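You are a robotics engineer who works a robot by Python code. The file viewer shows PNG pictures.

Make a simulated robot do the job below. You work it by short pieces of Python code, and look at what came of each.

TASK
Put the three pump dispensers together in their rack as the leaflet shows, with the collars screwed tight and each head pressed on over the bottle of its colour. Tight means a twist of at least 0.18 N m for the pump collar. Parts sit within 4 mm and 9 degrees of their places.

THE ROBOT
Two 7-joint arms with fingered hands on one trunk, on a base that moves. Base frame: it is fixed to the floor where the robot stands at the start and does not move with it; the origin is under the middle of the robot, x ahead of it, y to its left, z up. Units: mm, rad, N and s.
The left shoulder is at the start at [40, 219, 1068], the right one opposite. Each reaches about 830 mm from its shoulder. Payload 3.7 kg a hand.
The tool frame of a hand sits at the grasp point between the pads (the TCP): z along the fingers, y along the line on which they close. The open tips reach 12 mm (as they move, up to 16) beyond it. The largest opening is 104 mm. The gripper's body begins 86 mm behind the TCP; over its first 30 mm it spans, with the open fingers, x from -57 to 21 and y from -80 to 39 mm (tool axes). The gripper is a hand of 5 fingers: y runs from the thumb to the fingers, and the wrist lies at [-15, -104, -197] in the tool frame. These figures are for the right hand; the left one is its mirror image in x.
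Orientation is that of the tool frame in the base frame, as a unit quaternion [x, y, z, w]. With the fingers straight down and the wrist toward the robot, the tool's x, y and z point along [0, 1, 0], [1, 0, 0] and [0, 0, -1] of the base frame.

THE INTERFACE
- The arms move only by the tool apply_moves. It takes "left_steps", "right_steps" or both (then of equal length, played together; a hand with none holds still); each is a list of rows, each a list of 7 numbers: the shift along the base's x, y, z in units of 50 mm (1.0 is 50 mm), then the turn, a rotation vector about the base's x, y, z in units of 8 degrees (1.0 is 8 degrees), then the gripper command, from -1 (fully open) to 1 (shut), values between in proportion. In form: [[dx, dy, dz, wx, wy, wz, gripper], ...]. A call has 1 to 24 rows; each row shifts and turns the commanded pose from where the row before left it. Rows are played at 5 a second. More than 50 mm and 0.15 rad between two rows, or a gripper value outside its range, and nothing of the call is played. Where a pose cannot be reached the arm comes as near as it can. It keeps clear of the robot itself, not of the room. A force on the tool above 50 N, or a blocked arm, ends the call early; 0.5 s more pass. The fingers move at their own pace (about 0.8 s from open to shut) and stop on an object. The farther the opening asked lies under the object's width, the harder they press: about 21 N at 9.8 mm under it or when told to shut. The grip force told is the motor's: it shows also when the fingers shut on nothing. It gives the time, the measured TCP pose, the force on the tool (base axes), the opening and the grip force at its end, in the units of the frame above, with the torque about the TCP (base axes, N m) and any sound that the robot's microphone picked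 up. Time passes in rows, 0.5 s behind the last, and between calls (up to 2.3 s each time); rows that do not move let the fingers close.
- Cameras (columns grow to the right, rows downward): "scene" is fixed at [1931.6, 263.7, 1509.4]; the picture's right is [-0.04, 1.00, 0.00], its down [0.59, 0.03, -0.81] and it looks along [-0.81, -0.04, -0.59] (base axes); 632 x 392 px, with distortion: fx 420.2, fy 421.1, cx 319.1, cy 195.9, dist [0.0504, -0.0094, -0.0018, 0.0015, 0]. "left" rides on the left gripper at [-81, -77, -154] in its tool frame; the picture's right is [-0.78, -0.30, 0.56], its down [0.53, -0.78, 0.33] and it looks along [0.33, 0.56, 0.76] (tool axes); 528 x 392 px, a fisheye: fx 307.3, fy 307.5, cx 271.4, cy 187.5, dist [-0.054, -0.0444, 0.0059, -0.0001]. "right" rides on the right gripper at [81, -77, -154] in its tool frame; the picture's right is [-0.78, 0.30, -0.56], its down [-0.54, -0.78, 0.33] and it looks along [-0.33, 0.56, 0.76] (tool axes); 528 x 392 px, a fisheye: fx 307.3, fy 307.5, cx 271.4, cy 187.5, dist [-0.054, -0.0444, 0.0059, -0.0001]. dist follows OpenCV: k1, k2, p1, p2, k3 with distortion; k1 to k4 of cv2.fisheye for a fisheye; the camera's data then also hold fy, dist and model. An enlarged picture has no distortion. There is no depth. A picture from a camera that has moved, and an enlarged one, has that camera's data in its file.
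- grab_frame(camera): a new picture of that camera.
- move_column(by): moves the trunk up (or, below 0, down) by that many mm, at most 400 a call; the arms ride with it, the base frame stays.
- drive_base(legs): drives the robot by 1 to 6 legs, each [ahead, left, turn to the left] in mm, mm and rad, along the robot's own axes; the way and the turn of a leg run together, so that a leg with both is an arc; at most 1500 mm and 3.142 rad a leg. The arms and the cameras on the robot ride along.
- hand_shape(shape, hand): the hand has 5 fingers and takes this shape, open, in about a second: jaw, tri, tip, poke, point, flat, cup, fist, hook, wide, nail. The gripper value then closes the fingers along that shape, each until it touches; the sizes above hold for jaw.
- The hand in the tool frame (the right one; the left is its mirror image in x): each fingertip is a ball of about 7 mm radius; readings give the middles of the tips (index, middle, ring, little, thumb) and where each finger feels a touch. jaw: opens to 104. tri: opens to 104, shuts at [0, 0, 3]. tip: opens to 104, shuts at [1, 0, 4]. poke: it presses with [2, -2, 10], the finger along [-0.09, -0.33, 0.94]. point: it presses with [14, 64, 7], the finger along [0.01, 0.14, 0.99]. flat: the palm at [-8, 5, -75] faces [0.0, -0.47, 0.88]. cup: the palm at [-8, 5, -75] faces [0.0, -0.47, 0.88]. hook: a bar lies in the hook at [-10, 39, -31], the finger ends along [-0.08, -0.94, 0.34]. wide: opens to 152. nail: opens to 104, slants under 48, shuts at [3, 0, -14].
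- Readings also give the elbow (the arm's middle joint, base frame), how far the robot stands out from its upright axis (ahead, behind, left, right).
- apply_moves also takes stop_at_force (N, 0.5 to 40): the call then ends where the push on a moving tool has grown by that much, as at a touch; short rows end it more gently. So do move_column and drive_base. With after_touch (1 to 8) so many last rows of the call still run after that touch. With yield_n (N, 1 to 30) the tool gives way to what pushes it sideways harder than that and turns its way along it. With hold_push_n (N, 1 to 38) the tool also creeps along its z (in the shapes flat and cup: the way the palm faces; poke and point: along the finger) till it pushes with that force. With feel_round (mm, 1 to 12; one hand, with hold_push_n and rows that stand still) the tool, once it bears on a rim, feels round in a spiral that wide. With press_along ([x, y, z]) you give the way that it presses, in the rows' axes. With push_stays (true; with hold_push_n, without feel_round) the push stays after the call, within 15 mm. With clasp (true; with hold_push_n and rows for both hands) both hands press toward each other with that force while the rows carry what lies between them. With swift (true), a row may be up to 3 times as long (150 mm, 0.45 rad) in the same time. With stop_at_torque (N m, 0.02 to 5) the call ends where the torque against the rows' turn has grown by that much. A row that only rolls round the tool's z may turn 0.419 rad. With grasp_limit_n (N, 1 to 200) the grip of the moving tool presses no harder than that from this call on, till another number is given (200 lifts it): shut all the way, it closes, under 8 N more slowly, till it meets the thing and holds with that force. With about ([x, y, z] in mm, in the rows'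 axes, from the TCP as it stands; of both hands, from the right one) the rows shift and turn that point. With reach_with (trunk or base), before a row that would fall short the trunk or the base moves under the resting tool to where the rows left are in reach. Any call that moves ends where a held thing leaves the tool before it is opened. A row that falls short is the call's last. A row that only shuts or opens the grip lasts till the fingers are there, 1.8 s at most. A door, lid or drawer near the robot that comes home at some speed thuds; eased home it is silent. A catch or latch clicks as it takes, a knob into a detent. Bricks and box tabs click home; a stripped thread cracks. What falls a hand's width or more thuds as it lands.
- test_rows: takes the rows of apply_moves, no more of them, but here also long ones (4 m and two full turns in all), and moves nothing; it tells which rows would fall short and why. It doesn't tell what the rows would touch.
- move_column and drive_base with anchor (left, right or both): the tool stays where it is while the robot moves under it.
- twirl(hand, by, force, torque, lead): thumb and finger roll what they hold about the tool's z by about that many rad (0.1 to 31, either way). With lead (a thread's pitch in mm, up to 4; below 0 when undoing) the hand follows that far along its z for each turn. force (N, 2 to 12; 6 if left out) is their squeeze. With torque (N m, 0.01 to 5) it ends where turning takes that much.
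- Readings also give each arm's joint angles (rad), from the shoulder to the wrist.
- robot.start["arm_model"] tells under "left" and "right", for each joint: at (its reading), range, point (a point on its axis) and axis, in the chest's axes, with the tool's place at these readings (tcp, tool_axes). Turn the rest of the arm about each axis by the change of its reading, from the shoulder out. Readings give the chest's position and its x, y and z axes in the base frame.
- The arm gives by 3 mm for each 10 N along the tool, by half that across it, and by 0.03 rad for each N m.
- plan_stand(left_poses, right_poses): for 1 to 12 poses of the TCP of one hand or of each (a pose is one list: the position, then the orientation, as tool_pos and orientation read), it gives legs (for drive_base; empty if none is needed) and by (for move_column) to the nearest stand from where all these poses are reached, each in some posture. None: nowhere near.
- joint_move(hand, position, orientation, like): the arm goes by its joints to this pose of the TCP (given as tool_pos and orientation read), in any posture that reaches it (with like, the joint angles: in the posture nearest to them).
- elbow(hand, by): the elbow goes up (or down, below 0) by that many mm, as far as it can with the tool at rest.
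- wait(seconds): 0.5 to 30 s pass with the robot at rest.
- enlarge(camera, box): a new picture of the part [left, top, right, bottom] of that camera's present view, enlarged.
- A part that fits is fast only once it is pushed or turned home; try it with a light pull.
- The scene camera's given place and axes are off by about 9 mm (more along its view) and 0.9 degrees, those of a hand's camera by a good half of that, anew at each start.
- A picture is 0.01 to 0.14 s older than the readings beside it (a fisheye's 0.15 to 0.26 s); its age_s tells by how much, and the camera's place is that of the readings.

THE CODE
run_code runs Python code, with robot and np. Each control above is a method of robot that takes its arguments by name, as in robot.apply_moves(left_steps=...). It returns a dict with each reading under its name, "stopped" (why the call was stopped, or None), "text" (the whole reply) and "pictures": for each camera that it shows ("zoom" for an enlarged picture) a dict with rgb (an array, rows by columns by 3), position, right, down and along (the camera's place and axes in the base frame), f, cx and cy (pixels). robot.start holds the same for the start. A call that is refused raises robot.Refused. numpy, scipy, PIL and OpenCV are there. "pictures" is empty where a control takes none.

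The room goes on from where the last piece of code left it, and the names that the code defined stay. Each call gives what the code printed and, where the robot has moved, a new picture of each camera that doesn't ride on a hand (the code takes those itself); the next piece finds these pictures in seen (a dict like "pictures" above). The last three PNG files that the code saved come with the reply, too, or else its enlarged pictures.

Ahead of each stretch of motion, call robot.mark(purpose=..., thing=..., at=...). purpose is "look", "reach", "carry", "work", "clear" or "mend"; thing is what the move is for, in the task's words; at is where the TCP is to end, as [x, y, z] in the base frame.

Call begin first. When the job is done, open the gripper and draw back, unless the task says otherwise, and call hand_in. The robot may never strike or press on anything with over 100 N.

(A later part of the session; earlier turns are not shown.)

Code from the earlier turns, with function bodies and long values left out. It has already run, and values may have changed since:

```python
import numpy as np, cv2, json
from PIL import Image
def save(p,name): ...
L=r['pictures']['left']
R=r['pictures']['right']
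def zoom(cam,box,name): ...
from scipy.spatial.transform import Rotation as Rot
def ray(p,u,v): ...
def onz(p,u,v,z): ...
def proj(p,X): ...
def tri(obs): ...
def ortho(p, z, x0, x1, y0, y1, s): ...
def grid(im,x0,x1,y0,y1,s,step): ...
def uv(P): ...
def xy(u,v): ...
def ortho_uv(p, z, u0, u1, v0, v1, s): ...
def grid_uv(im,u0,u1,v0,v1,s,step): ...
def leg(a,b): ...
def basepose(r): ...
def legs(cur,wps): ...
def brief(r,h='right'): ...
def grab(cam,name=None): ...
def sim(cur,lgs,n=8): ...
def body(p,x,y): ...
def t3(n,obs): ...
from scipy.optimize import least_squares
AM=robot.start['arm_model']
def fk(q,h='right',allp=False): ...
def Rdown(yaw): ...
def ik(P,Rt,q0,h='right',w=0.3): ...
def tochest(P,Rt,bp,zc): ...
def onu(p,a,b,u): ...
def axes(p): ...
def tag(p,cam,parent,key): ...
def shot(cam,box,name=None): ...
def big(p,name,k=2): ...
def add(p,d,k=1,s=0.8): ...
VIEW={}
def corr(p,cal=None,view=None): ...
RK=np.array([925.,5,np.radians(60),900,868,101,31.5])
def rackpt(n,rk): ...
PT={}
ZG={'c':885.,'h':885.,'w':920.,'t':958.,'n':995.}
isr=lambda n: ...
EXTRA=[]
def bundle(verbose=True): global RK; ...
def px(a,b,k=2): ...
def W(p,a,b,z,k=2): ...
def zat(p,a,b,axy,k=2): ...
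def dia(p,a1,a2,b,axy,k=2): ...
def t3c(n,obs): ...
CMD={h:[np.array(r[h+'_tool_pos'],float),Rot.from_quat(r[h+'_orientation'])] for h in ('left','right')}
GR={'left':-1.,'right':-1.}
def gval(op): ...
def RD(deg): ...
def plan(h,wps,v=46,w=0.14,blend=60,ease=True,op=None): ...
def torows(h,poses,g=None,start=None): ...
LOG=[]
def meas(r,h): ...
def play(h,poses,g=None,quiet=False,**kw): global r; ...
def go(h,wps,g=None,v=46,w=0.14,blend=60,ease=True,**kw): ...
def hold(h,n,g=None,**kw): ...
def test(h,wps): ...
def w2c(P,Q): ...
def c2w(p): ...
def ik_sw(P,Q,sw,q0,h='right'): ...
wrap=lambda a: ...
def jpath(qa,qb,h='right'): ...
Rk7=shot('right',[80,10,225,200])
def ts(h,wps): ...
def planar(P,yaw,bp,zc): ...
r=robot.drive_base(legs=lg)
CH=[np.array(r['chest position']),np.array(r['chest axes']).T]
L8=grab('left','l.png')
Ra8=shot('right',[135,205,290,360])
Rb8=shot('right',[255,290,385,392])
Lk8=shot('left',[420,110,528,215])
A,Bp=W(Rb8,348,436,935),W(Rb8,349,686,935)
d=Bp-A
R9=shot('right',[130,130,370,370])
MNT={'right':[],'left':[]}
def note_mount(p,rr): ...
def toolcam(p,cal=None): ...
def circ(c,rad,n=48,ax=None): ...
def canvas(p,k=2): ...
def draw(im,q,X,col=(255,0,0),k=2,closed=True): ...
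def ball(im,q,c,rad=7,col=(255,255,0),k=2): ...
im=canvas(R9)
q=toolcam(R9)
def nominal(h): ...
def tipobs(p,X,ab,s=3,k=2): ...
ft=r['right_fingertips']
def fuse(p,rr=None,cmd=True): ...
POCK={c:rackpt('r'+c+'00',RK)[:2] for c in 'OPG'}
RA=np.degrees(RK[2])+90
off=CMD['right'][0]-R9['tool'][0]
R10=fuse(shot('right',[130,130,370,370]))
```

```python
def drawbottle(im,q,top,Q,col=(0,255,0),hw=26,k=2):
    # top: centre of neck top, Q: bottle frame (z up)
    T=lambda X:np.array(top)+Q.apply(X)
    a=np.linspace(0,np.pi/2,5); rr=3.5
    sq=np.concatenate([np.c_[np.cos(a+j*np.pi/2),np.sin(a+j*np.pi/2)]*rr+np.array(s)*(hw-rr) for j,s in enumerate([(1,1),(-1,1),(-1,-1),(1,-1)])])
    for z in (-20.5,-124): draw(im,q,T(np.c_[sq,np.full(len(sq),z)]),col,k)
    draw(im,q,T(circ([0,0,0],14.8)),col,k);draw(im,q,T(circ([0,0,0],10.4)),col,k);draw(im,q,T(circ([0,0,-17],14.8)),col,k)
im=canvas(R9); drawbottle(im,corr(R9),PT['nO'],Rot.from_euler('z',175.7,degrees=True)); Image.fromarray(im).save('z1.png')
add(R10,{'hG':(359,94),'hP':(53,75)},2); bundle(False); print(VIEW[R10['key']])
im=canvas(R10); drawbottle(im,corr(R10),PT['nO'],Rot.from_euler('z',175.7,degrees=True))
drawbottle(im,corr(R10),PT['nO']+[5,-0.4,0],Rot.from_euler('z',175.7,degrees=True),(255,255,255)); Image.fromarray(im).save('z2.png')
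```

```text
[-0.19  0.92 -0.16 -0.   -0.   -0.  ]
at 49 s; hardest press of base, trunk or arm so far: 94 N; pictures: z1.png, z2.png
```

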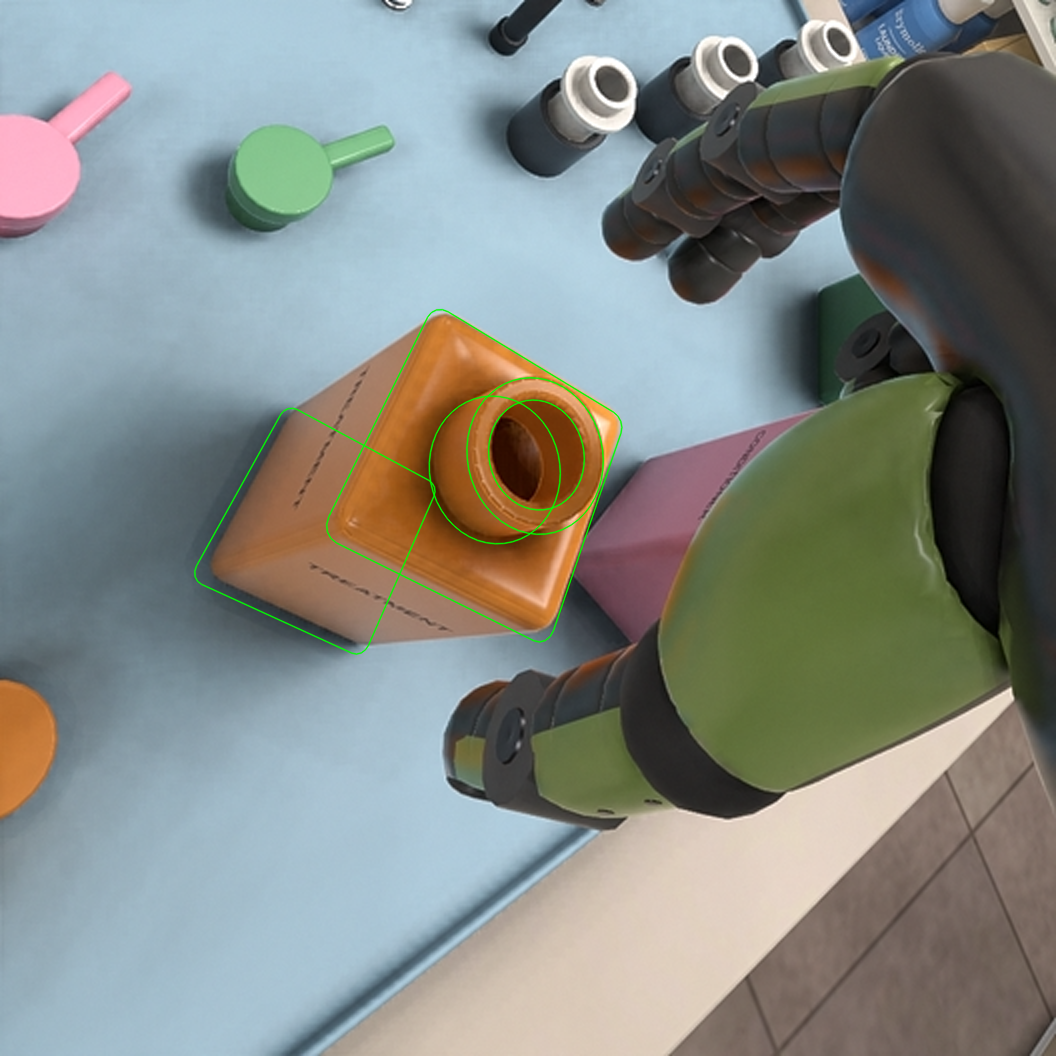

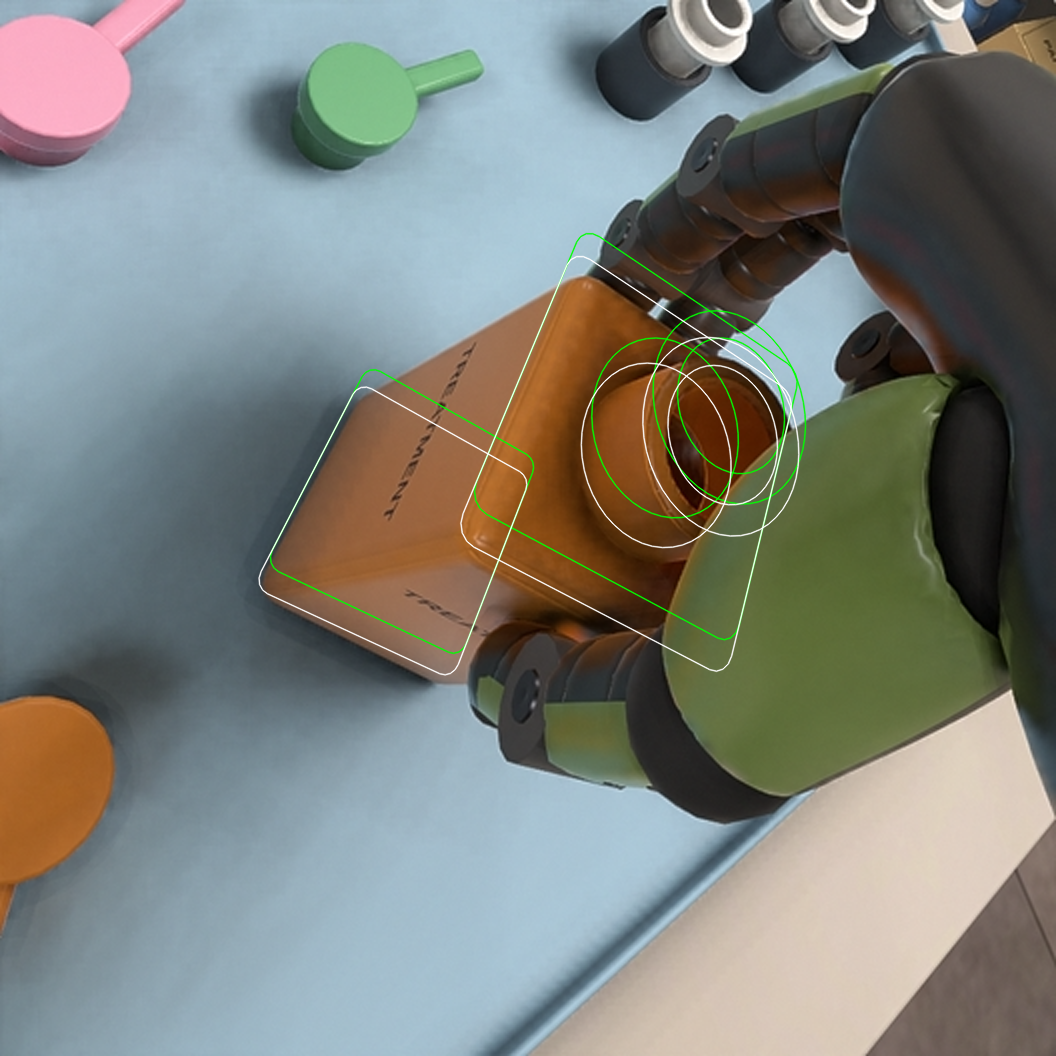

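```python
from scipy.spatial import ConvexHull
from scipy.ndimage import map_coordinates, gaussian_filter
def sdist(poly,pts):
    A=poly;B=np.roll(poly,-1,0);AB=B-A; out=[]
    area=np.sum(A[:,0]*B[:,1]-A[:,1]*B[:,0])
    for p in pts:
        t=np.clip(((p-A)*AB).sum(1)/np.maximum((AB*AB).sum(1),1e-12),0,1); C=A+AB*t[:,None]; d=np.linalg.norm(p-C,axis=1); i=d.argmin()
        out.append(d[i]*np.sign((AB[i,1]*(p-C[i])[0]-AB[i,0]*(p-C[i])[1])*area))
    return np.array(out)
def hull(uvs): return uvs[ConvexHull(uvs).vertices]
def boxpts(hw,ztop,zbot,rr=3.):
    a=np.linspace(0,np.pi/2,5); out=[]
    for z,sg in ((ztop-rr,1),(zbot+rr,-1)):
        for e in np.linspace(0,np.pi/2,4):
            for j,s in enumerate([(1,1),(-1,1),(-1,-1),(1,-1)]):
                out.append(np.c_[np.cos(a+j*np.pi/2)*rr*np.cos(e)+s[0]*(hw-rr),np.sin(a+j*np.pi/2)*rr*np.cos(e)+s[1]*(hw-rr),np.full(5,z+sg*rr*np.sin(e))])
    return np.concatenate(out)
def snap(p,poly,mask_fn=None,rng=4,step=6,chan=None):
    """edge points near a closed polygon (1x pixels), by the strongest colour gradient along the normal"""
    img=gaussian_filter(p['rgb'].astype(float),(0.8,0.8,0)); P=np.r_[poly,poly[:1]]; s=np.r_[0,np.cumsum(np.linalg.norm(np.diff(P,axis=0),axis=1))]
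    out=[]
    for x in np.arange(0,s[-1],step):
        f=lambda x:np.array([np.interp(x%s[-1],s,P[:,0]),np.interp(x%s[-1],s,P[:,1])])
        c=f(x); t=f(x+1.5)-f(x-1.5); t/=np.linalg.norm(t); n=np.array([t[1],-t[0]])
        if mask_fn and not mask_fn(c): continue
        k=np.arange(-rng-1,rng+1.01,0.25); Q=c+k[:,None]*n
        if Q.min()<1 or Q[:,0].max()>img.shape[1]-2 or Q[:,1].max()>img.shape[0]-2: continue
        v=np.stack([np.mean([map_coordinates(img[...,j],(Q+t*o).T[::-1],order=1) for o in(-1,0,1)],0) for j in range(3)],1)
        g=np.linalg.norm(v[4:]-v[:-4],axis=1); i=g.argmax()
        if 0<i<len(g)-1 and g[i]>4: out.append(c+k[i+2]*n)
    return np.array(out).reshape(-1,2)
def PX(l,k=2): return (np.array(l,float)+0.5)/k-0.5
s9=PX([(443,314),(617,420),(545,630),(360,644),(213,570),(292,410),(370,361),(510,350),(590,522),(450,638),(285,610),(250,490)]); n9=PX([(474,440),(535,377),(604,455),(545,530)])
s10=PX([(587,277),(365,398),(263,585),(435,683),(478,333),(310,490),(350,636),(650,313)]); n10=PX([(646,430),(705,358),(770,390),(672,505)])
def bres(q,x,dim,sil,neck):
    Q=Rot.from_rotvec([x[4],x[5],0])*Rot.from_euler('z',x[3]); T=lambda X:x[:3]+Q.apply(X)
    return np.r_[sdist(hull(proj(q,T(boxpts(dim[0],-dim[1],-dim[2])))),sil),sdist(proj(q,T(circ([0,0,0],dim[3]))),neck)]
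q9,q10=corr(R9),corr(R10)
def f(x): return np.r_[bres(q9,np.r_[x[:4],0,0],x[10:],s9,n9),bres(q10,x[4:10],x[10:],s10,n10),(x[2]-986.5)/1.,(x[6]-x[2])/0.7]
s=least_squares(f,np.r_[PT['nO'],np.radians(175.7),PT['nO']+[8,0,0],np.radians(175.7),0,0,25,17,125,14.3]); x=s.x
print(x[:3],np.degrees(x[3]),x[4:7],np.degrees(x[7:10]),x[10:],np.sqrt((s.fun**2).mean()))
BD=x[10:].copy()
tp,tq=R10['tool']; print('in tool',tq.inv().apply(x[4:7]-tp), 'start in tool',tq.inv().apply(x[:3]-tp))
print('pocket inner',np.linalg.norm(W(Rk7,680,724,898.5)-W(Rk7,819,685,898.5)),np.linalg.norm(W(Rk7,499,447,898.5)-W(Rk7,656,436,898.5)))
```

```text
[1381.73  428.54  986.37] 176.75668550413346 [1389.38  428.65  986.12] [171.82  -1.28  -0.53] [ 24.86  17.78 119.91  14.28] 0.6642432683086257
in tool [ -2.39  -6.37 -33.1 ] start in tool [ -1.7    1.26 -33.35]
pocket inner 52.283597719085584 51.80960771341983
at 49 s; hardest press of base, trunk or arm so far: 94 N; pictures: none, as the robot has not moved
```

```python
ql=np.array(r['left_joint angles']); tL,AL=nominal('left')
handpts=np.array([[x,y,z] for x in(-24,58) for y,z in((-68,11),(74,11),(-80,-90),(39,-116),(60,-60))],float)
def lstate(q):
    p,Rm,pts=fk(q,'left',True); P=c2w(p); Rw=CH[1]@Rm
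    cam=dict(L8); cam['position']=P+Rw@tL; cam['right'],cam['down'],cam['along']=(Rw@AL).T
    return P,Rw,cam,np.array([c2w(x) for x in pts]),P+handpts@Rw.T
TG=np.array([np.r_[POCK['O'],1000],np.r_[POCK['G'],1000],np.r_[POCK['O'],1090]])
def lcost(q,C0,pix):
    P,Rw,cam,pts,hp=lstate(q); uvp=proj(cam,TG); rg=np.array(AM['left']['range'])
    return np.r_[(cam['position']-C0)/[8,12,6],(uvp[:2].mean(0)-pix)/12,np.maximum(0,hp[:,1]+250)/4,np.maximum(0,935-hp[:,2])/4,np.maximum(0,rg[:,0]+0.35-q)*20,np.maximum(0,q-rg[:,1]+0.35)*20,(q-ql)*0.5,max(0,q[5]+0.5)*20]
for pix in ([400,90],[330,60],[440,150],[230,60]):
    s=least_squares(lcost,ql+[0,0,0,-0.5,0,0.8,0],args=(np.array([895,-375,1085.]),np.array(pix)))
    P,Rw,cam,pts,hp=lstate(s.x)
    print(pix,round(s.cost,1),s.x,'cam',cam['position'].round(),'px',proj(cam,TG).round().tolist(),'tcp',P.round(),'elbow',pts[3].round(),'hand y max',hp[:,1].max().round(),'zmin',hp[:,2].min().round(),'u min',uv(hp)[:,0].min().round(),'turn',round((Rot.from_matrix(Rw)*CMD['left'][1].inv()).magnitude(),2))
```

```text
[400, 90] 7.5 [ 0.58  0.79 -0.32  1.38  2.09 -1.66  1.35] cam [ 890. -411. 1089.] px [[418.0, 51.0], [424.0, 112.0], [489.0, 95.0]] tcp [1029. -296. 1025.] elbow [1221. -590. 1012.] hand y max -246.0 zmin 935.0 u min 30.0 turn 1.93
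[330, 60] 14.7 [ 0.65  0.81 -0.47  1.23  2.35 -1.66  0.93] cam [ 888. -428. 1090.] px [[337.0, 13.0], [358.0, 66.0], [416.0, 31.0]] tcp [1028. -310. 1037.] elbow [1212. -589. 1023.] hand y max -244.0 zmin 934.0 u min 21.0 turn 1.93
[440, 150] 3.6 [ 0.58  0.78 -0.28  1.52  1.9  -1.63  1.74] cam [ 892. -398. 1087.] px [[462.0, 119.0], [450.0, 182.0], [518.0, 183.0]] tcp [1022. -279. 1015.] elbow [1222. -588. 1010.] hand y max -247.0 zmin 935.0 u min 34.0 turn 1.99
[230, 60] 22.6 [ 0.63  0.7  -0.41  1.12  2.53 -1.71  0.63] cam [ 893. -447. 1087.] px [[222.0, 19.0], [252.0, 64.0], [300.0, 11.0]] tcp [1028. -314. 1064.] elbow [1209. -564. 1003.] hand y max -242.0 zmin 951.0 u min 13.0 turn 2.06
at 49 s; hardest press of base, trunk or arm so far: 94 N; pictures: none, as the robot has not moved
```

```python
def lcost(q,C0,pix):
    P,Rw,cam,pts,hp=lstate(q); uvp=proj(cam,TG); rg=np.array(AM['left']['range'])
    return np.r_[(cam['position']-C0)/[8,12,6],(uvp[:2].mean(0)-pix)/12,np.maximum(0,hp[:,1]+265)/3,np.maximum(0,935-hp[:,2])/4,np.maximum(0,rg[:,0]+0.35-q)*20,np.maximum(0,q-rg[:,1]+0.35)*20,(q-ql)*0.5,max(0,q[5]+0.5)*20]
s=least_squares(lcost,np.array([0.58,0.79,-0.32,1.38,2.09,-1.66,1.35]),args=(np.array([885,-400,1090.]),np.array([410,120])))
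PLo,Rw,cam,pts,hp=lstate(s.x); QLo=Rot.from_matrix(Rw); print(s.x,PLo,cam['position'],proj(cam,TG).round())
poses=plan('left',[(PLo,QLo)])
print(len(poses),robot.test_rows(left_steps=torows('left',poses))['text'])
for P,Q in poses[::3]:
    hp=P+Q.apply(handpts); w=P+Q.apply([15,-104,-197]); print(P.round(),'u min',uv(hp)[:,0].min().round(),'z min',hp[:,2].min().round(),'wrist',uv(w).round(),w[2].round())
```

```text
[ 0.58  0.79 -0.27  1.38  2.01 -1.66  1.41] [1010.89 -307.44 1021.61] [ 881.75 -428.21 1092.59] [[426.  88.]
 [428. 146.]
 [490. 133.]]
16 every row is in reach
left fingertips at the last pose, as now bent (base frame): [[994.0, -284.0, 972.0], [1009.0, -290.0, 965.0], [1020.0, -301.0, 957.0], [1024.0, -324.0, 951.0], [1024.0, -327.0, 1076.0]]
[ 950. -315. 1250.] u min -16.0 z min 1234.0 wrist [103. 712.] 1450.0
[ 962. -314. 1204.] u min -28.0 z min 1157.0 wrist [ 53. 704.] 1410.0
[ 976. -312. 1154.] u min -38.0 z min 1080.0 wrist [ -1. 705.] 1344.0
[ 989. -310. 1104.] u min -28.0 z min 1014.0 wrist [-44. 717.] 1254.0
[1002. -309. 1054.] u min -8.0 z min 962.0 wrist [-67. 738.] 1149.0
[1011. -307. 1022.] u min 7.0 z min 935.0 wrist [-70. 757.] 1075.0
at 49 s; hardest press of base, trunk or arm so far: 94 N; pictures: scene
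```

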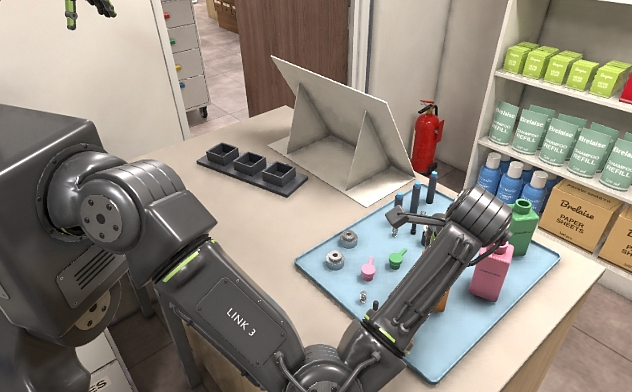

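```python
robot.mark(purpose='look',thing='side view of the rack for the tight fits',at=PLo.tolist())
play('left',poses)
Lp=fuse(shot('left',[375,55,505,185])); big(Lp,'z1.png')
inh=tq.inv().apply(x[4:7]-tp)   # neck top in tool
def tcp_for(target,Q,inh): return np.array(target)-Q.apply(inh)
Qp=RD(RA+1.5)
Pp=tcp_for(np.r_[POCK['O'],RK[3]+8+121],Qp,inh)
c=CMD['right'][0]
wps=[(np.r_[c[:2],1030],None),(np.r_[xy(560,450),1030],RD(165)),(np.r_[Pp[:2],1030],Qp),(Pp,None)]
poses=plan('right',wps,blend=[45,100,30]); print(len(poses),robot.test_rows(right_steps=torows('right',poses[:24]))['text'].split('\n')[0])
```

```text
[16 rows] t=52.9 stop=None pos=[1010.5 -308.5 1021.5] err=[-0.39 -1.06 -0.11] rot_err=[ 4.07 -4.85 -0.86] F=[0.0, 0.6, -0.3] M=[0.02, 0.04, -0.02] gap=103.9 grip=0.0 elbow=[1214.7, -628.7, 1073.7]
    ["left joints allow a turn about the tool's z of: [2.618, -0.873]"]
20 every row is in reach
at 53 s; hardest press of base, trunk or arm so far: 94 N; pictures: scene, z1.png
```

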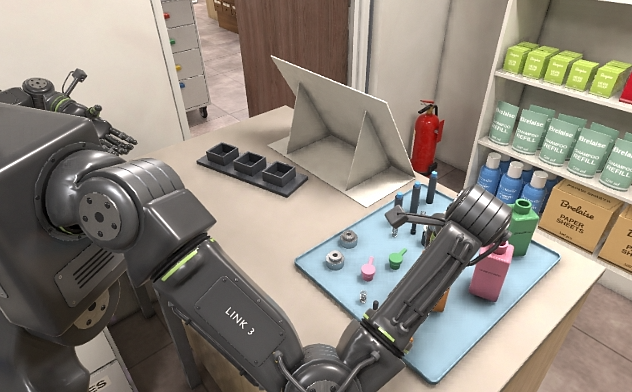

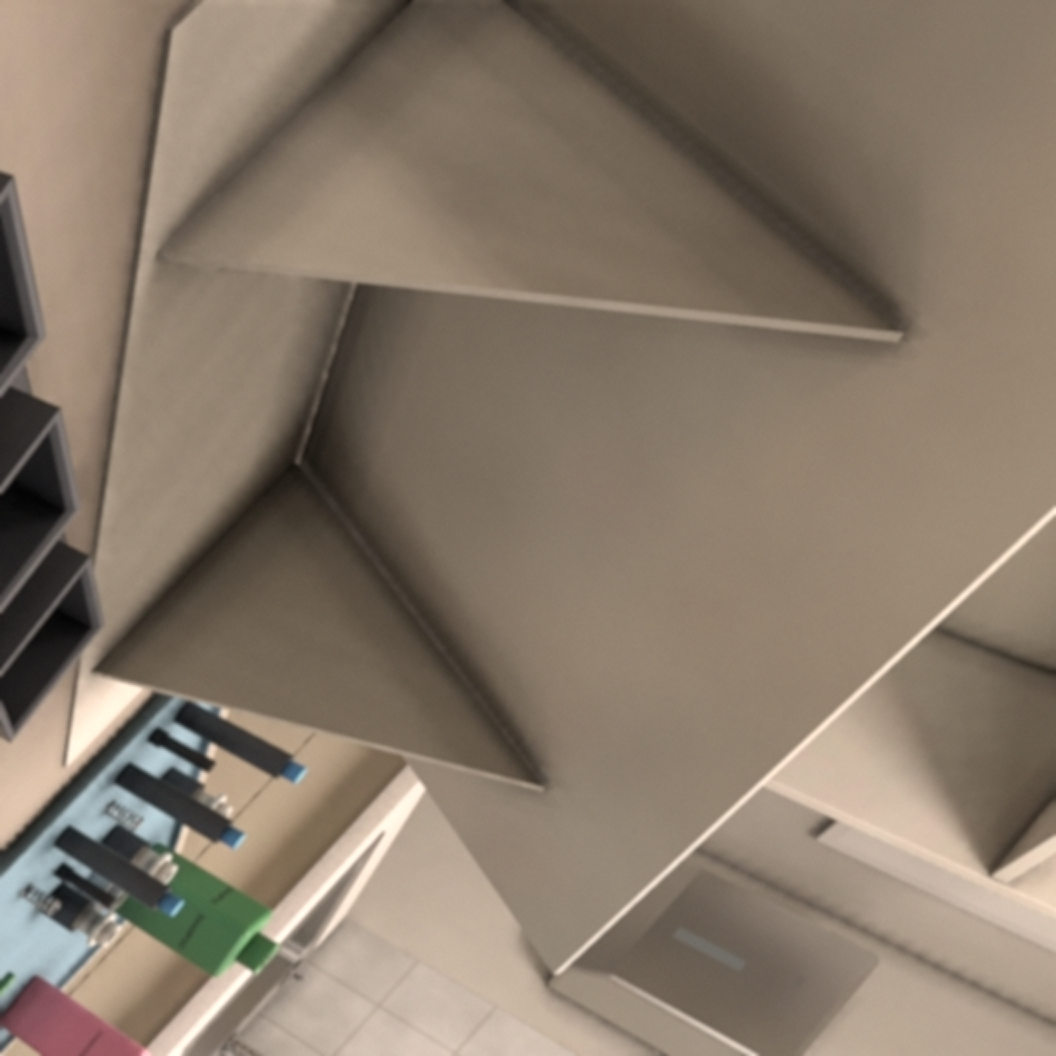

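```python
_corr=corr
def corr(p,cal=None,view=None):
    q=_corr(p,cal,view)
    if 'rel' in p: q['right'],q['down'],q['along']=(axes(q)@p['rel']).T
    return q
def look(cam,X,size,N=600,key=None):
    """upright pinhole view centred on the world point X, size mm across"""
    par=robot.grab_frame(camera=cam)['pictures'][cam]; tag(par,cam,par,'S' if cam=='scene' else (key or cam[0]+str(np.round(par['position'],1))))
    q=corr(par); X=np.array(X,float); d=X-q['position']; dist=np.linalg.norm(d); al=d/dist
    dn=np.array([0,0,-1.]); dn=dn-al*(al@dn); dn/=np.linalg.norm(dn); rt=np.cross(dn,al)
    cs=proj(q,[X+size/2*(a*rt+b*dn) for a in(-1,0,1) for b in(-1,0,1)]); H,Wd=par['rgb'].shape[:2]
    lo=np.maximum(np.floor(cs.min(0)),0); hi=np.minimum(np.ceil(cs.max(0)),[Wd,H])
    z=robot.enlarge(camera=cam,box=[int(lo[0]),int(lo[1]),int(hi[0]),int(hi[1])])['pictures']['zoom']; tag(z,cam,par,par['key'])
    rel=axes(q).T@np.stack([rt,dn,al],1); f=N*dist/size; c=(N-1)/2
    Kz=np.array([[z['f'],0,z['cx']],[0,z.get('fy',z['f']),z['cy']],[0,0,1]]); Kv=np.array([[f,0,c],[0,f,c],[0,0,1]])
    Az=axes(par).T@axes(z)
    Hm=Kz@Az.T@rel@np.linalg.inv(Kv) if np.abs(Az-np.eye(3)).max()>2e-3 else Kz@rel@np.linalg.inv(Kv)
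    p={k:par[k] for k in('position','right','down','along','cam','key')}
    p.update(rgb=cv2.warpPerspective(z['rgb'],Hm,(N,N),flags=cv2.INTER_CUBIC|cv2.WARP_INVERSE_MAP),f=f,cx=c,cy=c,rel=rel)
    if cam!='scene': fuse(p)
    return p
def show(ims,name='z1.png'): Image.fromarray(np.hstack([i['rgb'] if isinstance(i,dict) else i for i in ims])).save(name)
robot.mark(purpose='carry',thing='orange bottle',at=(Pp-[0,0,37]).tolist())
play('right',poses); print(r['right_joint angles'])
Ra=look('right',np.r_[POCK['O'],930],150,700); La_=look('left',np.r_[POCK['O']+[10,20],945],220,700,key='Lp')
show([Ra,La_])
```

```text
[20 rows] t=58.4 stop=None pos=[895.7 -86.5 997.5] err=[0.61 0.82 0.5 ] rot_err=[-2.08  3.42  0.49] F=[0.8, -0.3, -0.7] M=[0.03, -0.01, 0.0] gap=43.4 grip=14.3 elbow=[1230.3, 58.9, 1146.8]
    ["right joints allow a turn about the tool's z of: [0.524, -1.571]"]
[1.393, -0.042, -1.239, 1.03, 0.637, -1.508, 1.173]
at 58 s; hardest press of base, trunk or arm so far: 94 N; pictures: scene, z1.png
```

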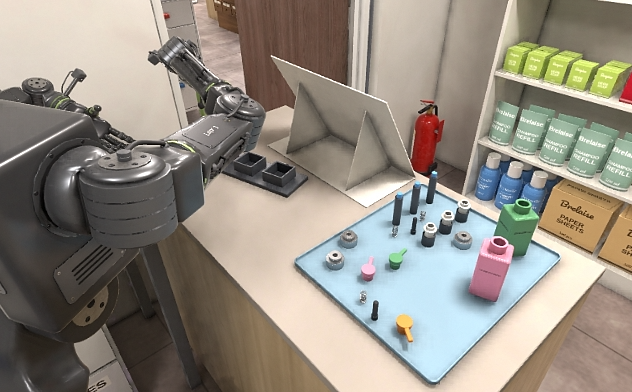

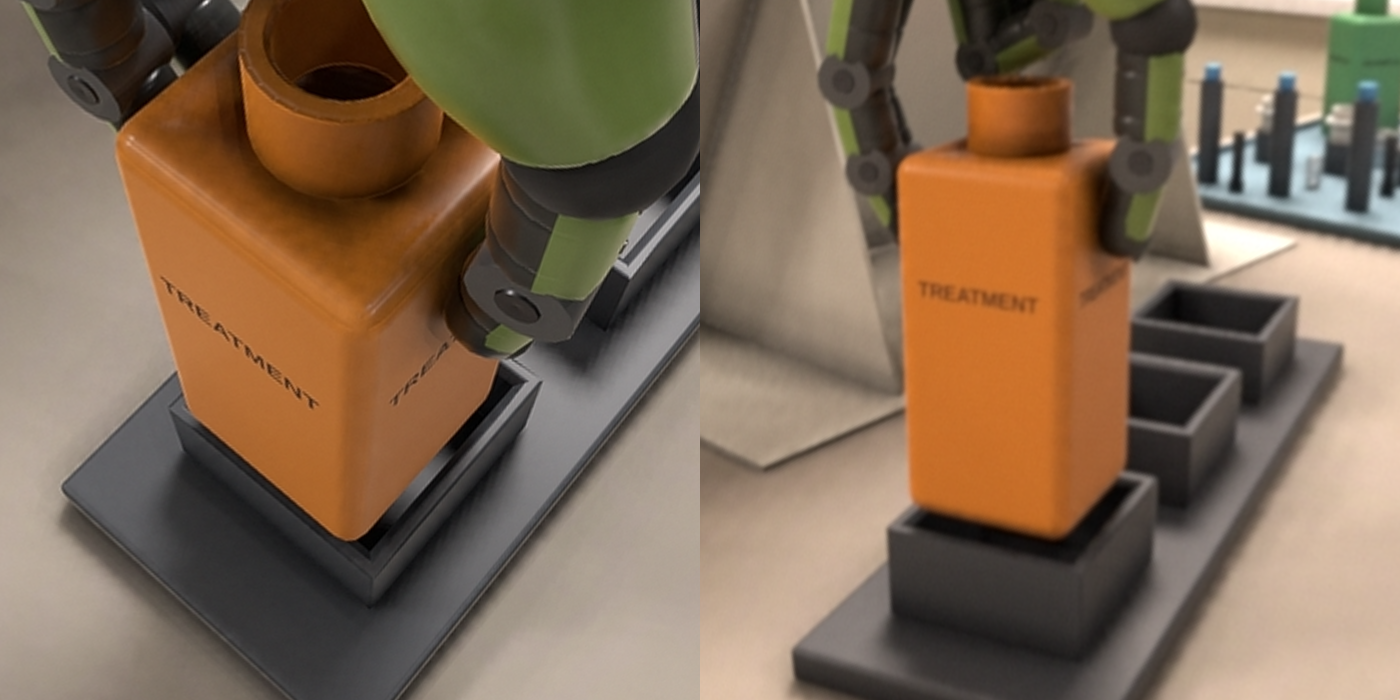

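```python
add(Ra,{'rO--':(372,574),'rO+-':(542,381),'rO-+':(168,408),'bO--':(370,606)},1,1.2)
add(La_,{'rO-+':(187,526),'rO--':(382,558),'rO+-':(458,477),'bO--':(380,661),'bO-+':(191,612),'rP--':(492,434),'rP+-':(543,368),'rG--':(561,340),'rG+-':(598,297),'rG++':(470,281),'t1':(513,65),'t2':(588,74),'t3':(666,85)},1,1.2)
bundle(False); POCK={c:rackpt('r'+c+'00',RK)[:2] for c in 'OPG'}; RA=np.degrees(RK[2])+90; print(RK,RA,VIEW[Ra['key']],VIEW['Lp'])
def colormask(p,c):
    h=cv2.cvtColor(cv2.GaussianBlur(p['rgb'],(0,0),1),cv2.COLOR_RGB2HSV).astype(int); H,S=h[...,0],h[...,1]
    return {'O':(H>5)&(H<22)&(S>115),'P':((H>155)|(H<3))&(S>70),'G':(H>52)&(H<80)&(S>75)}[c]
def fitbottle(views,x0,c,zmax=-35,it=2,freeH=False):
    x=np.r_[x0,BD[2]]
    def model(x):
        Q=Rot.from_rotvec([x[4],x[5],0])*Rot.from_euler('z',x[3]); return x[:3]+Q.apply(boxpts(BD[0],-BD[1],-x[6]))
    for rng in (14,5,3)[:it+1]:
        E=[]
        for p in views:
            q=corr(p); poly=hull(proj(q,model(x))); e=snap(p,poly,rng=rng,step=8); m=colormask(p,c); cen=poly.mean(0); keep=[]
            for a in e:
                n=(a-cen)/np.linalg.norm(a-cen); i=np.round(a-6*n).astype(int); o=np.round(a+6*n).astype(int)
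                ok=lambda v:0<=v[0]<m.shape[1] and 0<=v[1]<m.shape[0]
                if ok(i) and ok(o) and m[i[1],i[0]] and not m[o[1],o[0]] and p['rgb'][o[1],o[0]].astype(int).ptp()<60 if False else (ok(i) and ok(o) and m[i[1],i[0]] and not m[o[1],o[0]]): keep.append(a)
            E.append((q,np.array(keep)))
        s=least_squares(lambda x:np.concatenate([sdist(hull(proj(q,model(x))),e) for q,e in E]+[[(x[6]-BD[2])*(0.1 if freeH else 30)]]),x,loss='cauchy',f_scale=1.,x_scale=[1,1,1,.02,.01,.01,1]); x=s.x
    ims=[]
    for p,(q,e) in zip(views,E):
        im=p['rgb'].copy(); cv2.polylines(im,[np.round(hull(proj(q,model(x)))*16).astype(np.int32)],True,(0,255,255),1,cv2.LINE_AA,4)
        for a in e: cv2.circle(im,tuple(np.round(a).astype(int)),2,(255,0,0),-1)
        ims.append(im)
    Q=Rot.from_rotvec([x[4],x[5],0])*Rot.from_euler('z',x[3]); bot=x[:3]+Q.apply([0,0,-x[6]])
    print('top',x[:3],'bottom',bot,'yaw',np.degrees(x[3]).round(1),'tilt',np.degrees(x[4:6]),'H',x[6].round(1),'med',np.median(np.abs(s.fun)).round(2))
    return x,bot,ims
tp,tq=Ra['tool']
xb,bot,ims=fitbottle([Ra,La_],np.r_[tp+tq.apply(inh),np.radians(RA),0,0],'O',freeH=True); show(ims); print('pocket',POCK['O'],RK[3],RA)
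```

```text
[950.46  -0.11   1.07 902.28 872.9   99.98  31.47] 151.11586066398897 [-1.32 -0.56 -0.58  0.   -0.    0.  ] [-0.01 -0.09  0.04 -0.    0.   -0.  ]
top [ 899.6   -90.   1031.47] bottom [899.65 -94.29 909.42] yaw 150.6 tilt [-2.01 -0.02] H 122.1 med 0.43
pocket [902.16 -87.65] 902.2784382080337 151.11586066398897
at 58 s; hardest press of base, trunk or arm so far: 94 N; pictures: z1.png
```

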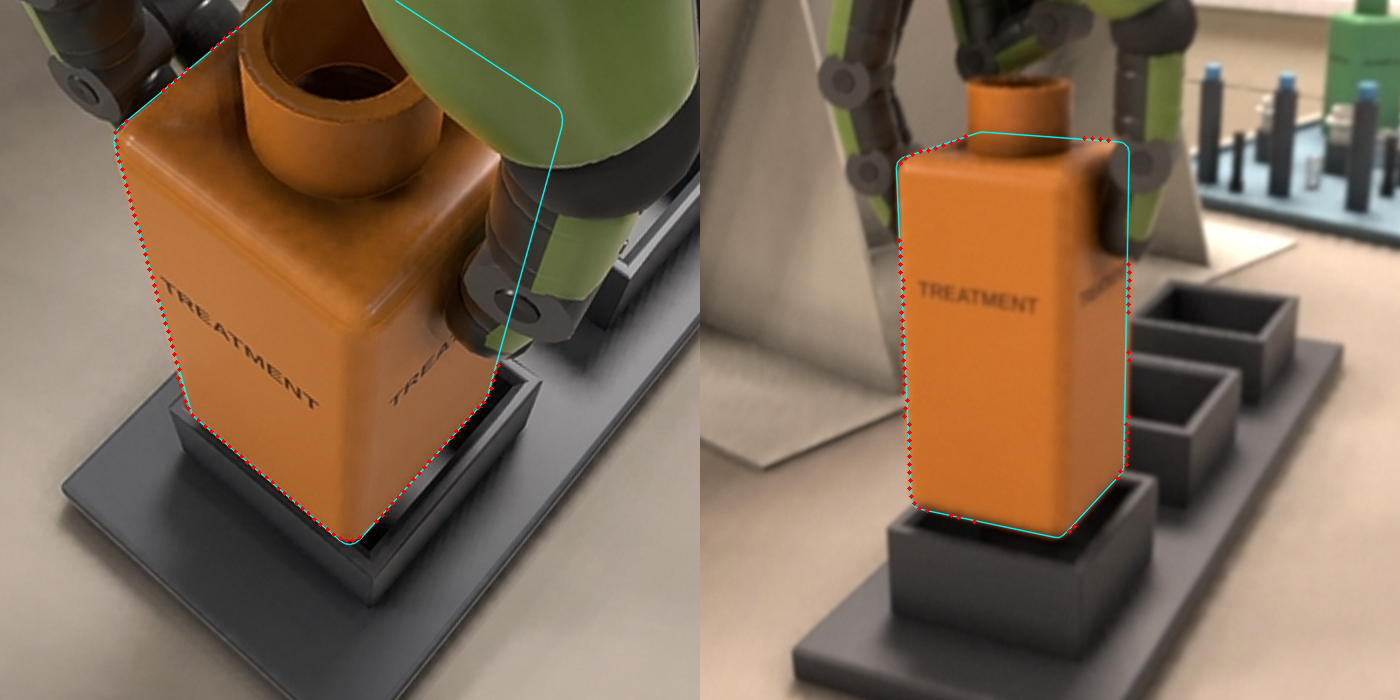

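```python
BD[2]=122.1
def align(h,p,target,dR):
    P,Q=CMD[h]; return np.array(target,float)+dR.apply(P-np.array(p)), dR*Q
def bottle_dR(x):
    Q=Rot.from_rotvec([x[4],x[5],0])*Rot.from_euler('z',x[3]); return Rot.from_euler('z',np.radians(RA))*Q.inv()
Pn,Qn=align('right',bot,np.r_[POCK['O'],RK[3]+4],bottle_dR(xb))
robot.mark(purpose='carry',thing='orange bottle',at=(Pn-[0,0,34]).tolist())
go('right',[(Pn,Qn),(Pn-[0,0,37],None)],v=6,blend=1,ease=False,stop_at_force=6)
print(Pn)
La_=look('left',np.r_[POCK['O']+[10,20],945],220,500,key='Lp'); show([La_])
```

```text
[8 rows] t=60.9 stop=stopped in row 8 (right hand): the force on the tool changed by as much as was asked; the commanded pose now lies on the row's line, as far along as the tool got pos=[898.1 -84.7 961.7] err=[0. 0. 0.] rot_err=[0. 0. 0.] F=[-1.0, -0.6, 1.8] M=[-0.03, -0.06, -0.01] gap=43.4 grip=14.4 elbow=[1225.5, 64.3, 1157.7]
    ["right joints allow a turn about the tool's z of: [0.524, -1.571]", "stopped in row 8 (right hand): the force on the tool changed by as much as was asked; the commanded pose now lies on the row's line, as far along as the tool got"]
[897.6  -83.81 994.05]
at 61 s; hardest press of base, trunk or arm so far: 94 N; pictures: scene, z1.png
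```

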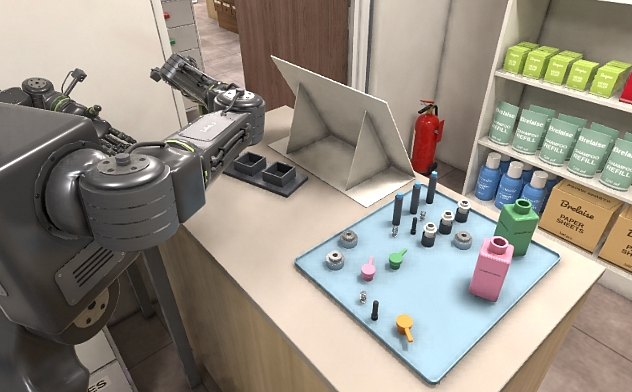

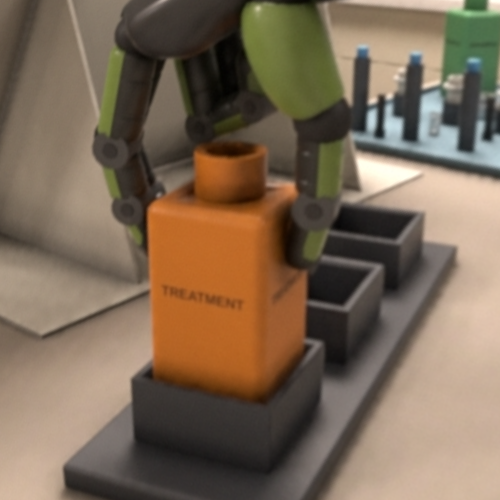

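```python
import re
CMD['right']=[np.r_[Pn[:2],961.5],Qn]
def play(h,poses,g=None,quiet=False,**kw):
    global r
    rows=torows(h,poses,g); allp=[tuple(CMD[h])]+list(poses)
    for i in range(0,len(rows),24):
        r=robot.apply_moves(**{h+'_steps':rows[i:i+24]},**kw)
        j=min(i+24,len(rows))-1; GR[h]=rows[j][6]; p,q=meas(r,h)
        if r['stopped']:
            m=re.search(r'row (\d+)',r['stopped'])
            if m: GR[h]=rows[i+int(m.group(1))-1][6]
            if m and "on the row's line" in r['stopped']:
                k=i+int(m.group(1)); a,b=allp[k-1],allp[k]; d=b[0]-a[0]; t=(p-a[0])@d/max(d@d,1e-9)
                CMD[h]=[a[0]+d*t,b[1] if (b[1]*a[1].inv()).magnitude()<1e-3 else q]
            else: CMD[h]=[p,q]
            break
        if any(k in kw for k in('hold_push_n','yield_n')): CMD[h]=[p,q]; break
        CMD[h]=[poses[j][0].copy(),poses[j][1]]
    LOG.append((h,CMD[h][0].copy(),p-CMD[h][0],(q*CMD[h][1].inv()).as_rotvec()))
    if not quiet:
        print(f"[{len(rows)} rows] t={r['time']} pos={p} err={p-CMD[h][0]} rot_err={((q*CMD[h][1].inv()).as_rotvec()*1e3).round()} F={r[h+'_contact_force']} M={r[h+'_moment']} gap={r[h+'_finger_gap']} grip={r[h+'_gripper_force']} elbow={np.round(r[h+'_elbow'])}")
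        ex=[l for l in r['text'].split('\n') if not l.startswith(('time','left_','right_','trunk travel','robot x','stands out','chest','hardest press of base, trunk or arm so far: 94','stops so far','right joints allow','left joints allow'))]
        if ex: print('   ',ex)
    return r
def ok(h,poses,g=None):
    t=robot.test_rows(**{h+'_steps':torows(h,poses if len(poses)<=24 else [poses[int(round(i))] for i in np.linspace(0,len(poses)-1,24)],g)})['text'].split('\n')[0]
    if 'every row' not in t: raise RuntimeError(t)
    return poses
def grasp_tcp(P,Q,off): return np.array(P,float)-Q.apply(off)
robot.mark(purpose='clear',thing='orange bottle',at=[*Pn[:2],1040])
hold('right',1,g=gval(80))
Qg=RD(155.5); Pg=grasp_tcp(PT['nP'],Qg,[-1,-5.5,-33])
c=CMD['right'][0]
robot.mark(purpose='reach',thing='pink bottle',at=Pg.tolist())
play('right',ok('right',plan('right',[(np.r_[c[:2],1050],None),(np.r_[xy(600,420),1050],RD(160)),(np.r_[Pg[:2],1050],Qg),(np.r_[Pg[:2],1007],None)],blend=[35,120,35])))
Rb=look('right',PT['nP']-[0,0,40],130,600); Lb_=look('left',np.r_[POCK['O'],975],110,600,key='Lp')
im=Rb['rgb'].copy(); drawbottle(im,corr(Rb),PT['nP'],Rot.from_euler('z',155.5,degrees=True),hw=24.9,k=1); show([im,Lb_])
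```

```text
[1 rows] t=62.4 pos=[898.2 -84.  961.1] err=[ 0.6  -0.19 -0.4 ] rot_err=[ 1.  2. -2.] F=[-0.1, -0.2, 0.8] M=[0.01, -0.01, -0.04] gap=80.4 grip=0.1 elbow=[1228.   65. 1156.]
[22 rows] t=68.0 pos=[1351.8  536.8 1005.8] err=[-0.27  0.44 -1.2 ] rot_err=[-6.  6.  3.] F=[0.6, -0.5, 0.0] M=[0.0, 0.02, 0.01] gap=80.4 grip=0.1 elbow=[1659.  300. 1202.]
at 68 s; hardest press of base, trunk or arm so far: 94 N; pictures: scene, z1.png
```

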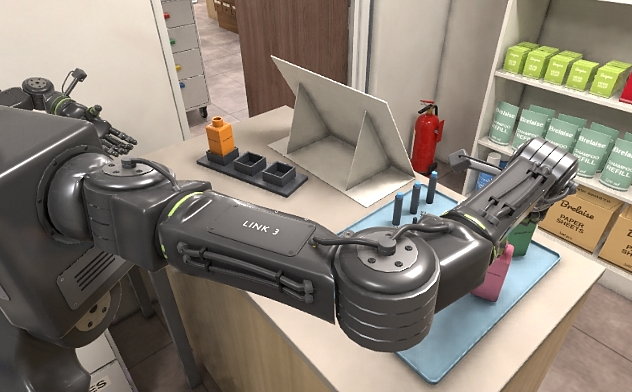

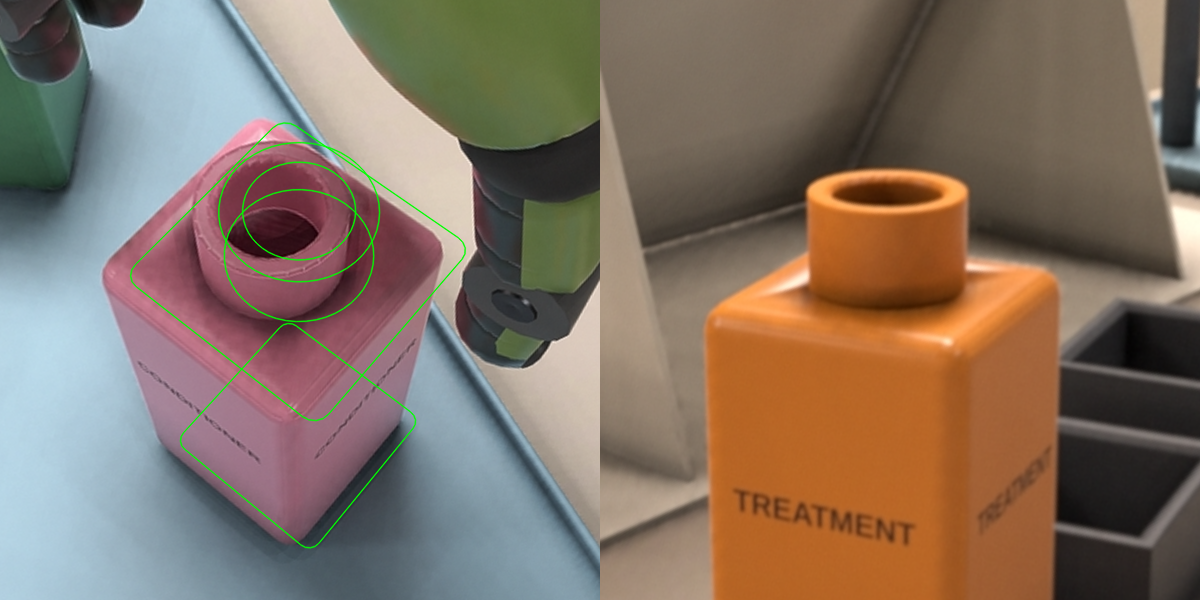

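```python
def bottle_standing(p,c,yaw):
    q=corr(p); m=colormask(p,c); x=np.r_[PT['n'+c][:2],np.radians(yaw)]
    model=lambda x:np.r_[x[:2],ZG['n']]+Rot.from_euler('z',x[2]).apply(boxpts(BD[0],-BD[1],-BD[2]))
    cs=max(cv2.findContours(m.astype(np.uint8),cv2.RETR_EXTERNAL,cv2.CHAIN_APPROX_NONE)[0],key=cv2.contourArea)[::6,0].astype(float)
    s=least_squares(lambda x:sdist(hull(proj(q,model(x))),cs),x,loss='cauchy',f_scale=3,x_scale=[1,1,.02]); x=s.x
    e=snap(p,hull(proj(q,model(x))),rng=4,step=8)
    s=least_squares(lambda x:sdist(hull(proj(q,model(x))),e),x,loss='cauchy',f_scale=1,x_scale=[1,1,.02]); x=s.x
    im=p['rgb'].copy(); cv2.polylines(im,[np.round(hull(proj(q,model(x)))*16).astype(np.int32)],True,(0,255,255),1,cv2.LINE_AA,4)
    print(c,x[:2],np.degrees(x[2]),'med',np.median(np.abs(s.fun))); return x,im,np.median(np.abs(s.fun))
def bias(p,h='right'): return p['cmd'][0]-p['tool'][0]
xs,im,med=bottle_standing(Rb,'P',155.5)
assert med<1.2 and np.linalg.norm(xs[:2]-PT['nP'][:2])<8
add(Rb,{'nP':tuple(proj(corr(Rb),np.r_[xs[:2],ZG['n']])[0])},1,2.)
Qg=RD(np.degrees(xs[2])); Pg=grasp_tcp(np.r_[xs[:2],ZG['n']],Qg,[-1,-5.5,-33])+bias(Rb)
go('right',[(np.r_[Pg[:2],995],Qg),(Pg,None)],v=25,blend=8)
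hold('right',1,g=1,grasp_limit_n=14); print(r['right_fingertips'],r['right_touch'])
Qp=RD(RA); Pp=grasp_tcp(np.r_[POCK['P'],RK[3]+8+BD[2]],Qp,[-1,-6,-33]); c=CMD['right'][0]
robot.mark(purpose='carry',thing='pink bottle',at=(Pp-[0,0,37]).tolist())
play('right',ok('right',plan('right',[(np.r_[c[:2],1030],None),(np.r_[xy(780,420),1030],None),(np.r_[xy(520,430),1030],None),(np.r_[Pp[:2],1030],Qp),(Pp,None)],blend=[45,80,80,30])))
Ra=look('right',np.r_[POCK['P'],930],150,600); La_=look('left',np.r_[POCK['P'],960],180,600,key='Lp')
show([im,Ra,La_])
```

```text
P [1351.81  533.94] 155.6352344121585 med 1.9273844340770567
Traceback (most recent call last):
  File "code55", line 13, in <module>
    assert med<1.2 and np.linalg.norm(xs[:2]-PT['nP'][:2])<8
           ^^^^^^^^^^^^^^^^^^^^^^^^^^^^^^^^^^^^^^^^^^^^^^^^^
AssertionError
at 68 s; hardest press of base, trunk or arm so far: 94 N; pictures: none, as the robot has not moved
```

```python
show([im,(colormask(Rb,'P')[...,None]*np.ones(3)*255).astype(np.uint8)])
```

```text
at 68 s; hardest press of base, trunk or arm so far: 94 N; pictures: z1.png
```

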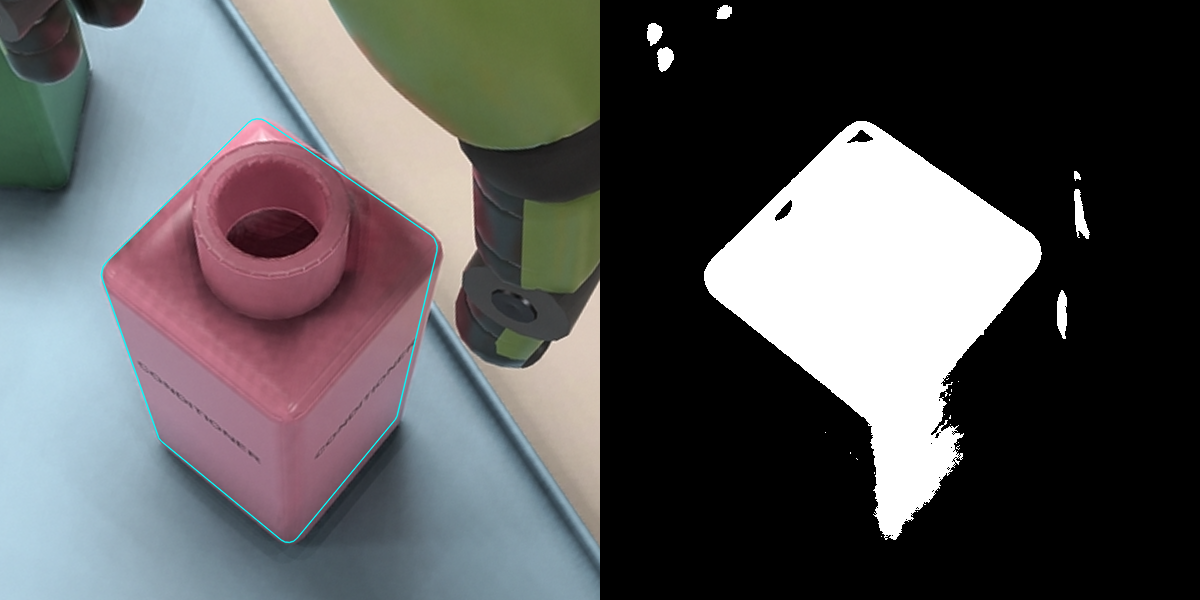

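```python
def colormask(p,c):
    h=cv2.cvtColor(cv2.GaussianBlur(p['rgb'],(0,0),1),cv2.COLOR_RGB2HSV).astype(int); H,S=h[...,0],h[...,1]
    return {'O':(H>5)&(H<22)&(S>115),'P':((H>145)|(H<3))&(S>30),'G':(H>52)&(H<86)&(S>45)}[c]
xs,im,med=bottle_standing(Rb,'P',155.5)
assert med<2.2 and np.linalg.norm(xs[:2]-PT['nP'][:2])<8
add(Rb,{'nP':(273,207)},1,2.)
Qg=RD(np.degrees(xs[2])); Pg=grasp_tcp(np.r_[xs[:2],ZG['n']],Qg,[-1,-5.5,-33])+bias(Rb)
go('right',[(np.r_[Pg[:2],995],Qg),(Pg,None)],v=25,blend=8)
hold('right',1,g=1,grasp_limit_n=14); print(r['right_fingertips'],r['right_touch'])
Qp=RD(RA); Pp=grasp_tcp(np.r_[POCK['P'],RK[3]+8+BD[2]],Qp,[-1,-6,-33]); c=CMD['right'][0]
robot.mark(purpose='carry',thing='pink bottle',at=(Pp-[0,0,37]).tolist())
play('right',ok('right',plan('right',[(np.r_[c[:2],1030],None),(np.r_[xy(780,420),1030],None),(np.r_[xy(520,430),1030],None),(np.r_[Pp[:2],1030],Qp),(Pp,None)],blend=[45,80,80,30])))
Ra=look('right',np.r_[POCK['P'],930],150,600); La_=look('left',np.r_[POCK['P'],960],180,600,key='Lp')
show([Ra,La_])
```

```text
P [1352.6   533.61] 153.3221975054548 med 2.5978856865017224
Traceback (most recent call last):
  File "code57", line 6, in <module>
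    assert med<2.2 and np.linalg.norm(xs[:2]-PT['nP'][:2])<8
           ^^^^^^^^^^^^^^^^^^^^^^^^^^^^^^^^^^^^^^^^^^^^^^^^^
AssertionError
at 68 s; hardest press of base, trunk or arm so far: 94 N; pictures: none, as the robot has not moved
```

```python
Pn_=onz(corr(Rb),273,207,987); print(Pn_)
add(Rb,{'nP':(273,207)},1,2.)
Qg=RD(155); Pg=grasp_tcp(Pn_,Qg,[-1,-5.5,-33])+bias(Rb)
go('right',[(np.r_[Pg[:2],995],Qg),(Pg,None)],v=25,blend=8)
hold('right',1,g=1,grasp_limit_n=14); print(r['right_fingertips'],r['right_touch'])
Qp=RD(RA); Pp=grasp_tcp(np.r_[POCK['P'],RK[3]+8+BD[2]],Qp,[-1,-6,-33]); c=CMD['right'][0]
robot.mark(purpose='carry',thing='pink bottle',at=(Pp-[0,0,37]).tolist())
play('right',ok('right',plan('right',[(np.r_[c[:2],1030],None),(np.r_[xy(780,420),1030],None),(np.r_[xy(520,430),1030],None),(np.r_[Pp[:2],1030],Qp),(Pp,None)],blend=[45,80,80,30])))
Ra=look('right',np.r_[POCK['P'],930],150,600); La_=look('left',np.r_[POCK['P'],960],180,600,key='Lp')
show([Ra,La_])
```

```text
[1352.59  534.92  987.  ]
[4 rows] t=69.1 pos=[1347.8  536.   952.9] err=[ 0.48 -0.35 -2.03] rot_err=[ 1.  3. -0.] F=[-1.0, 0.1, 0.2] M=[0.01, 0.01, 0.02] gap=80.4 grip=0.0 elbow=[1657.  304. 1202.]
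[1 rows] t=71.0 pos=[1347.9  536.1  952.9] err=[ 0.58 -0.25 -2.03] rot_err=[ 1.  3. -0.] F=[-1.1, -0.8, 0.3] M=[-0.02, 0.01, -0.02] gap=50.8 grip=0.8 elbow=[1657.  304. 1202.]
[[8.2, 28.6, 3.7], [-8.9, 30.0, 3.1], [-25.3, -7.5, -55.2], [-37.4, -8.2, -63.0], [0.8, -36.6, 3.3]] [[8.5, 22.8, 4.6], None, None, None, [-0.4, -29.1, 2.4]]
[19 rows] t=76.1 pos=[945.5   2.8 998.4] err=[ 0.78  0.88 -0.98] rot_err=[0. 0. 4.] F=[0.7, -0.7, -1.1] M=[0.0, -0.03, -0.01] gap=43.7 grip=14.0 elbow=[1262.  164. 1152.]
at 76 s; hardest press of base, trunk or arm so far: 94 N; pictures: scene, z1.png
```

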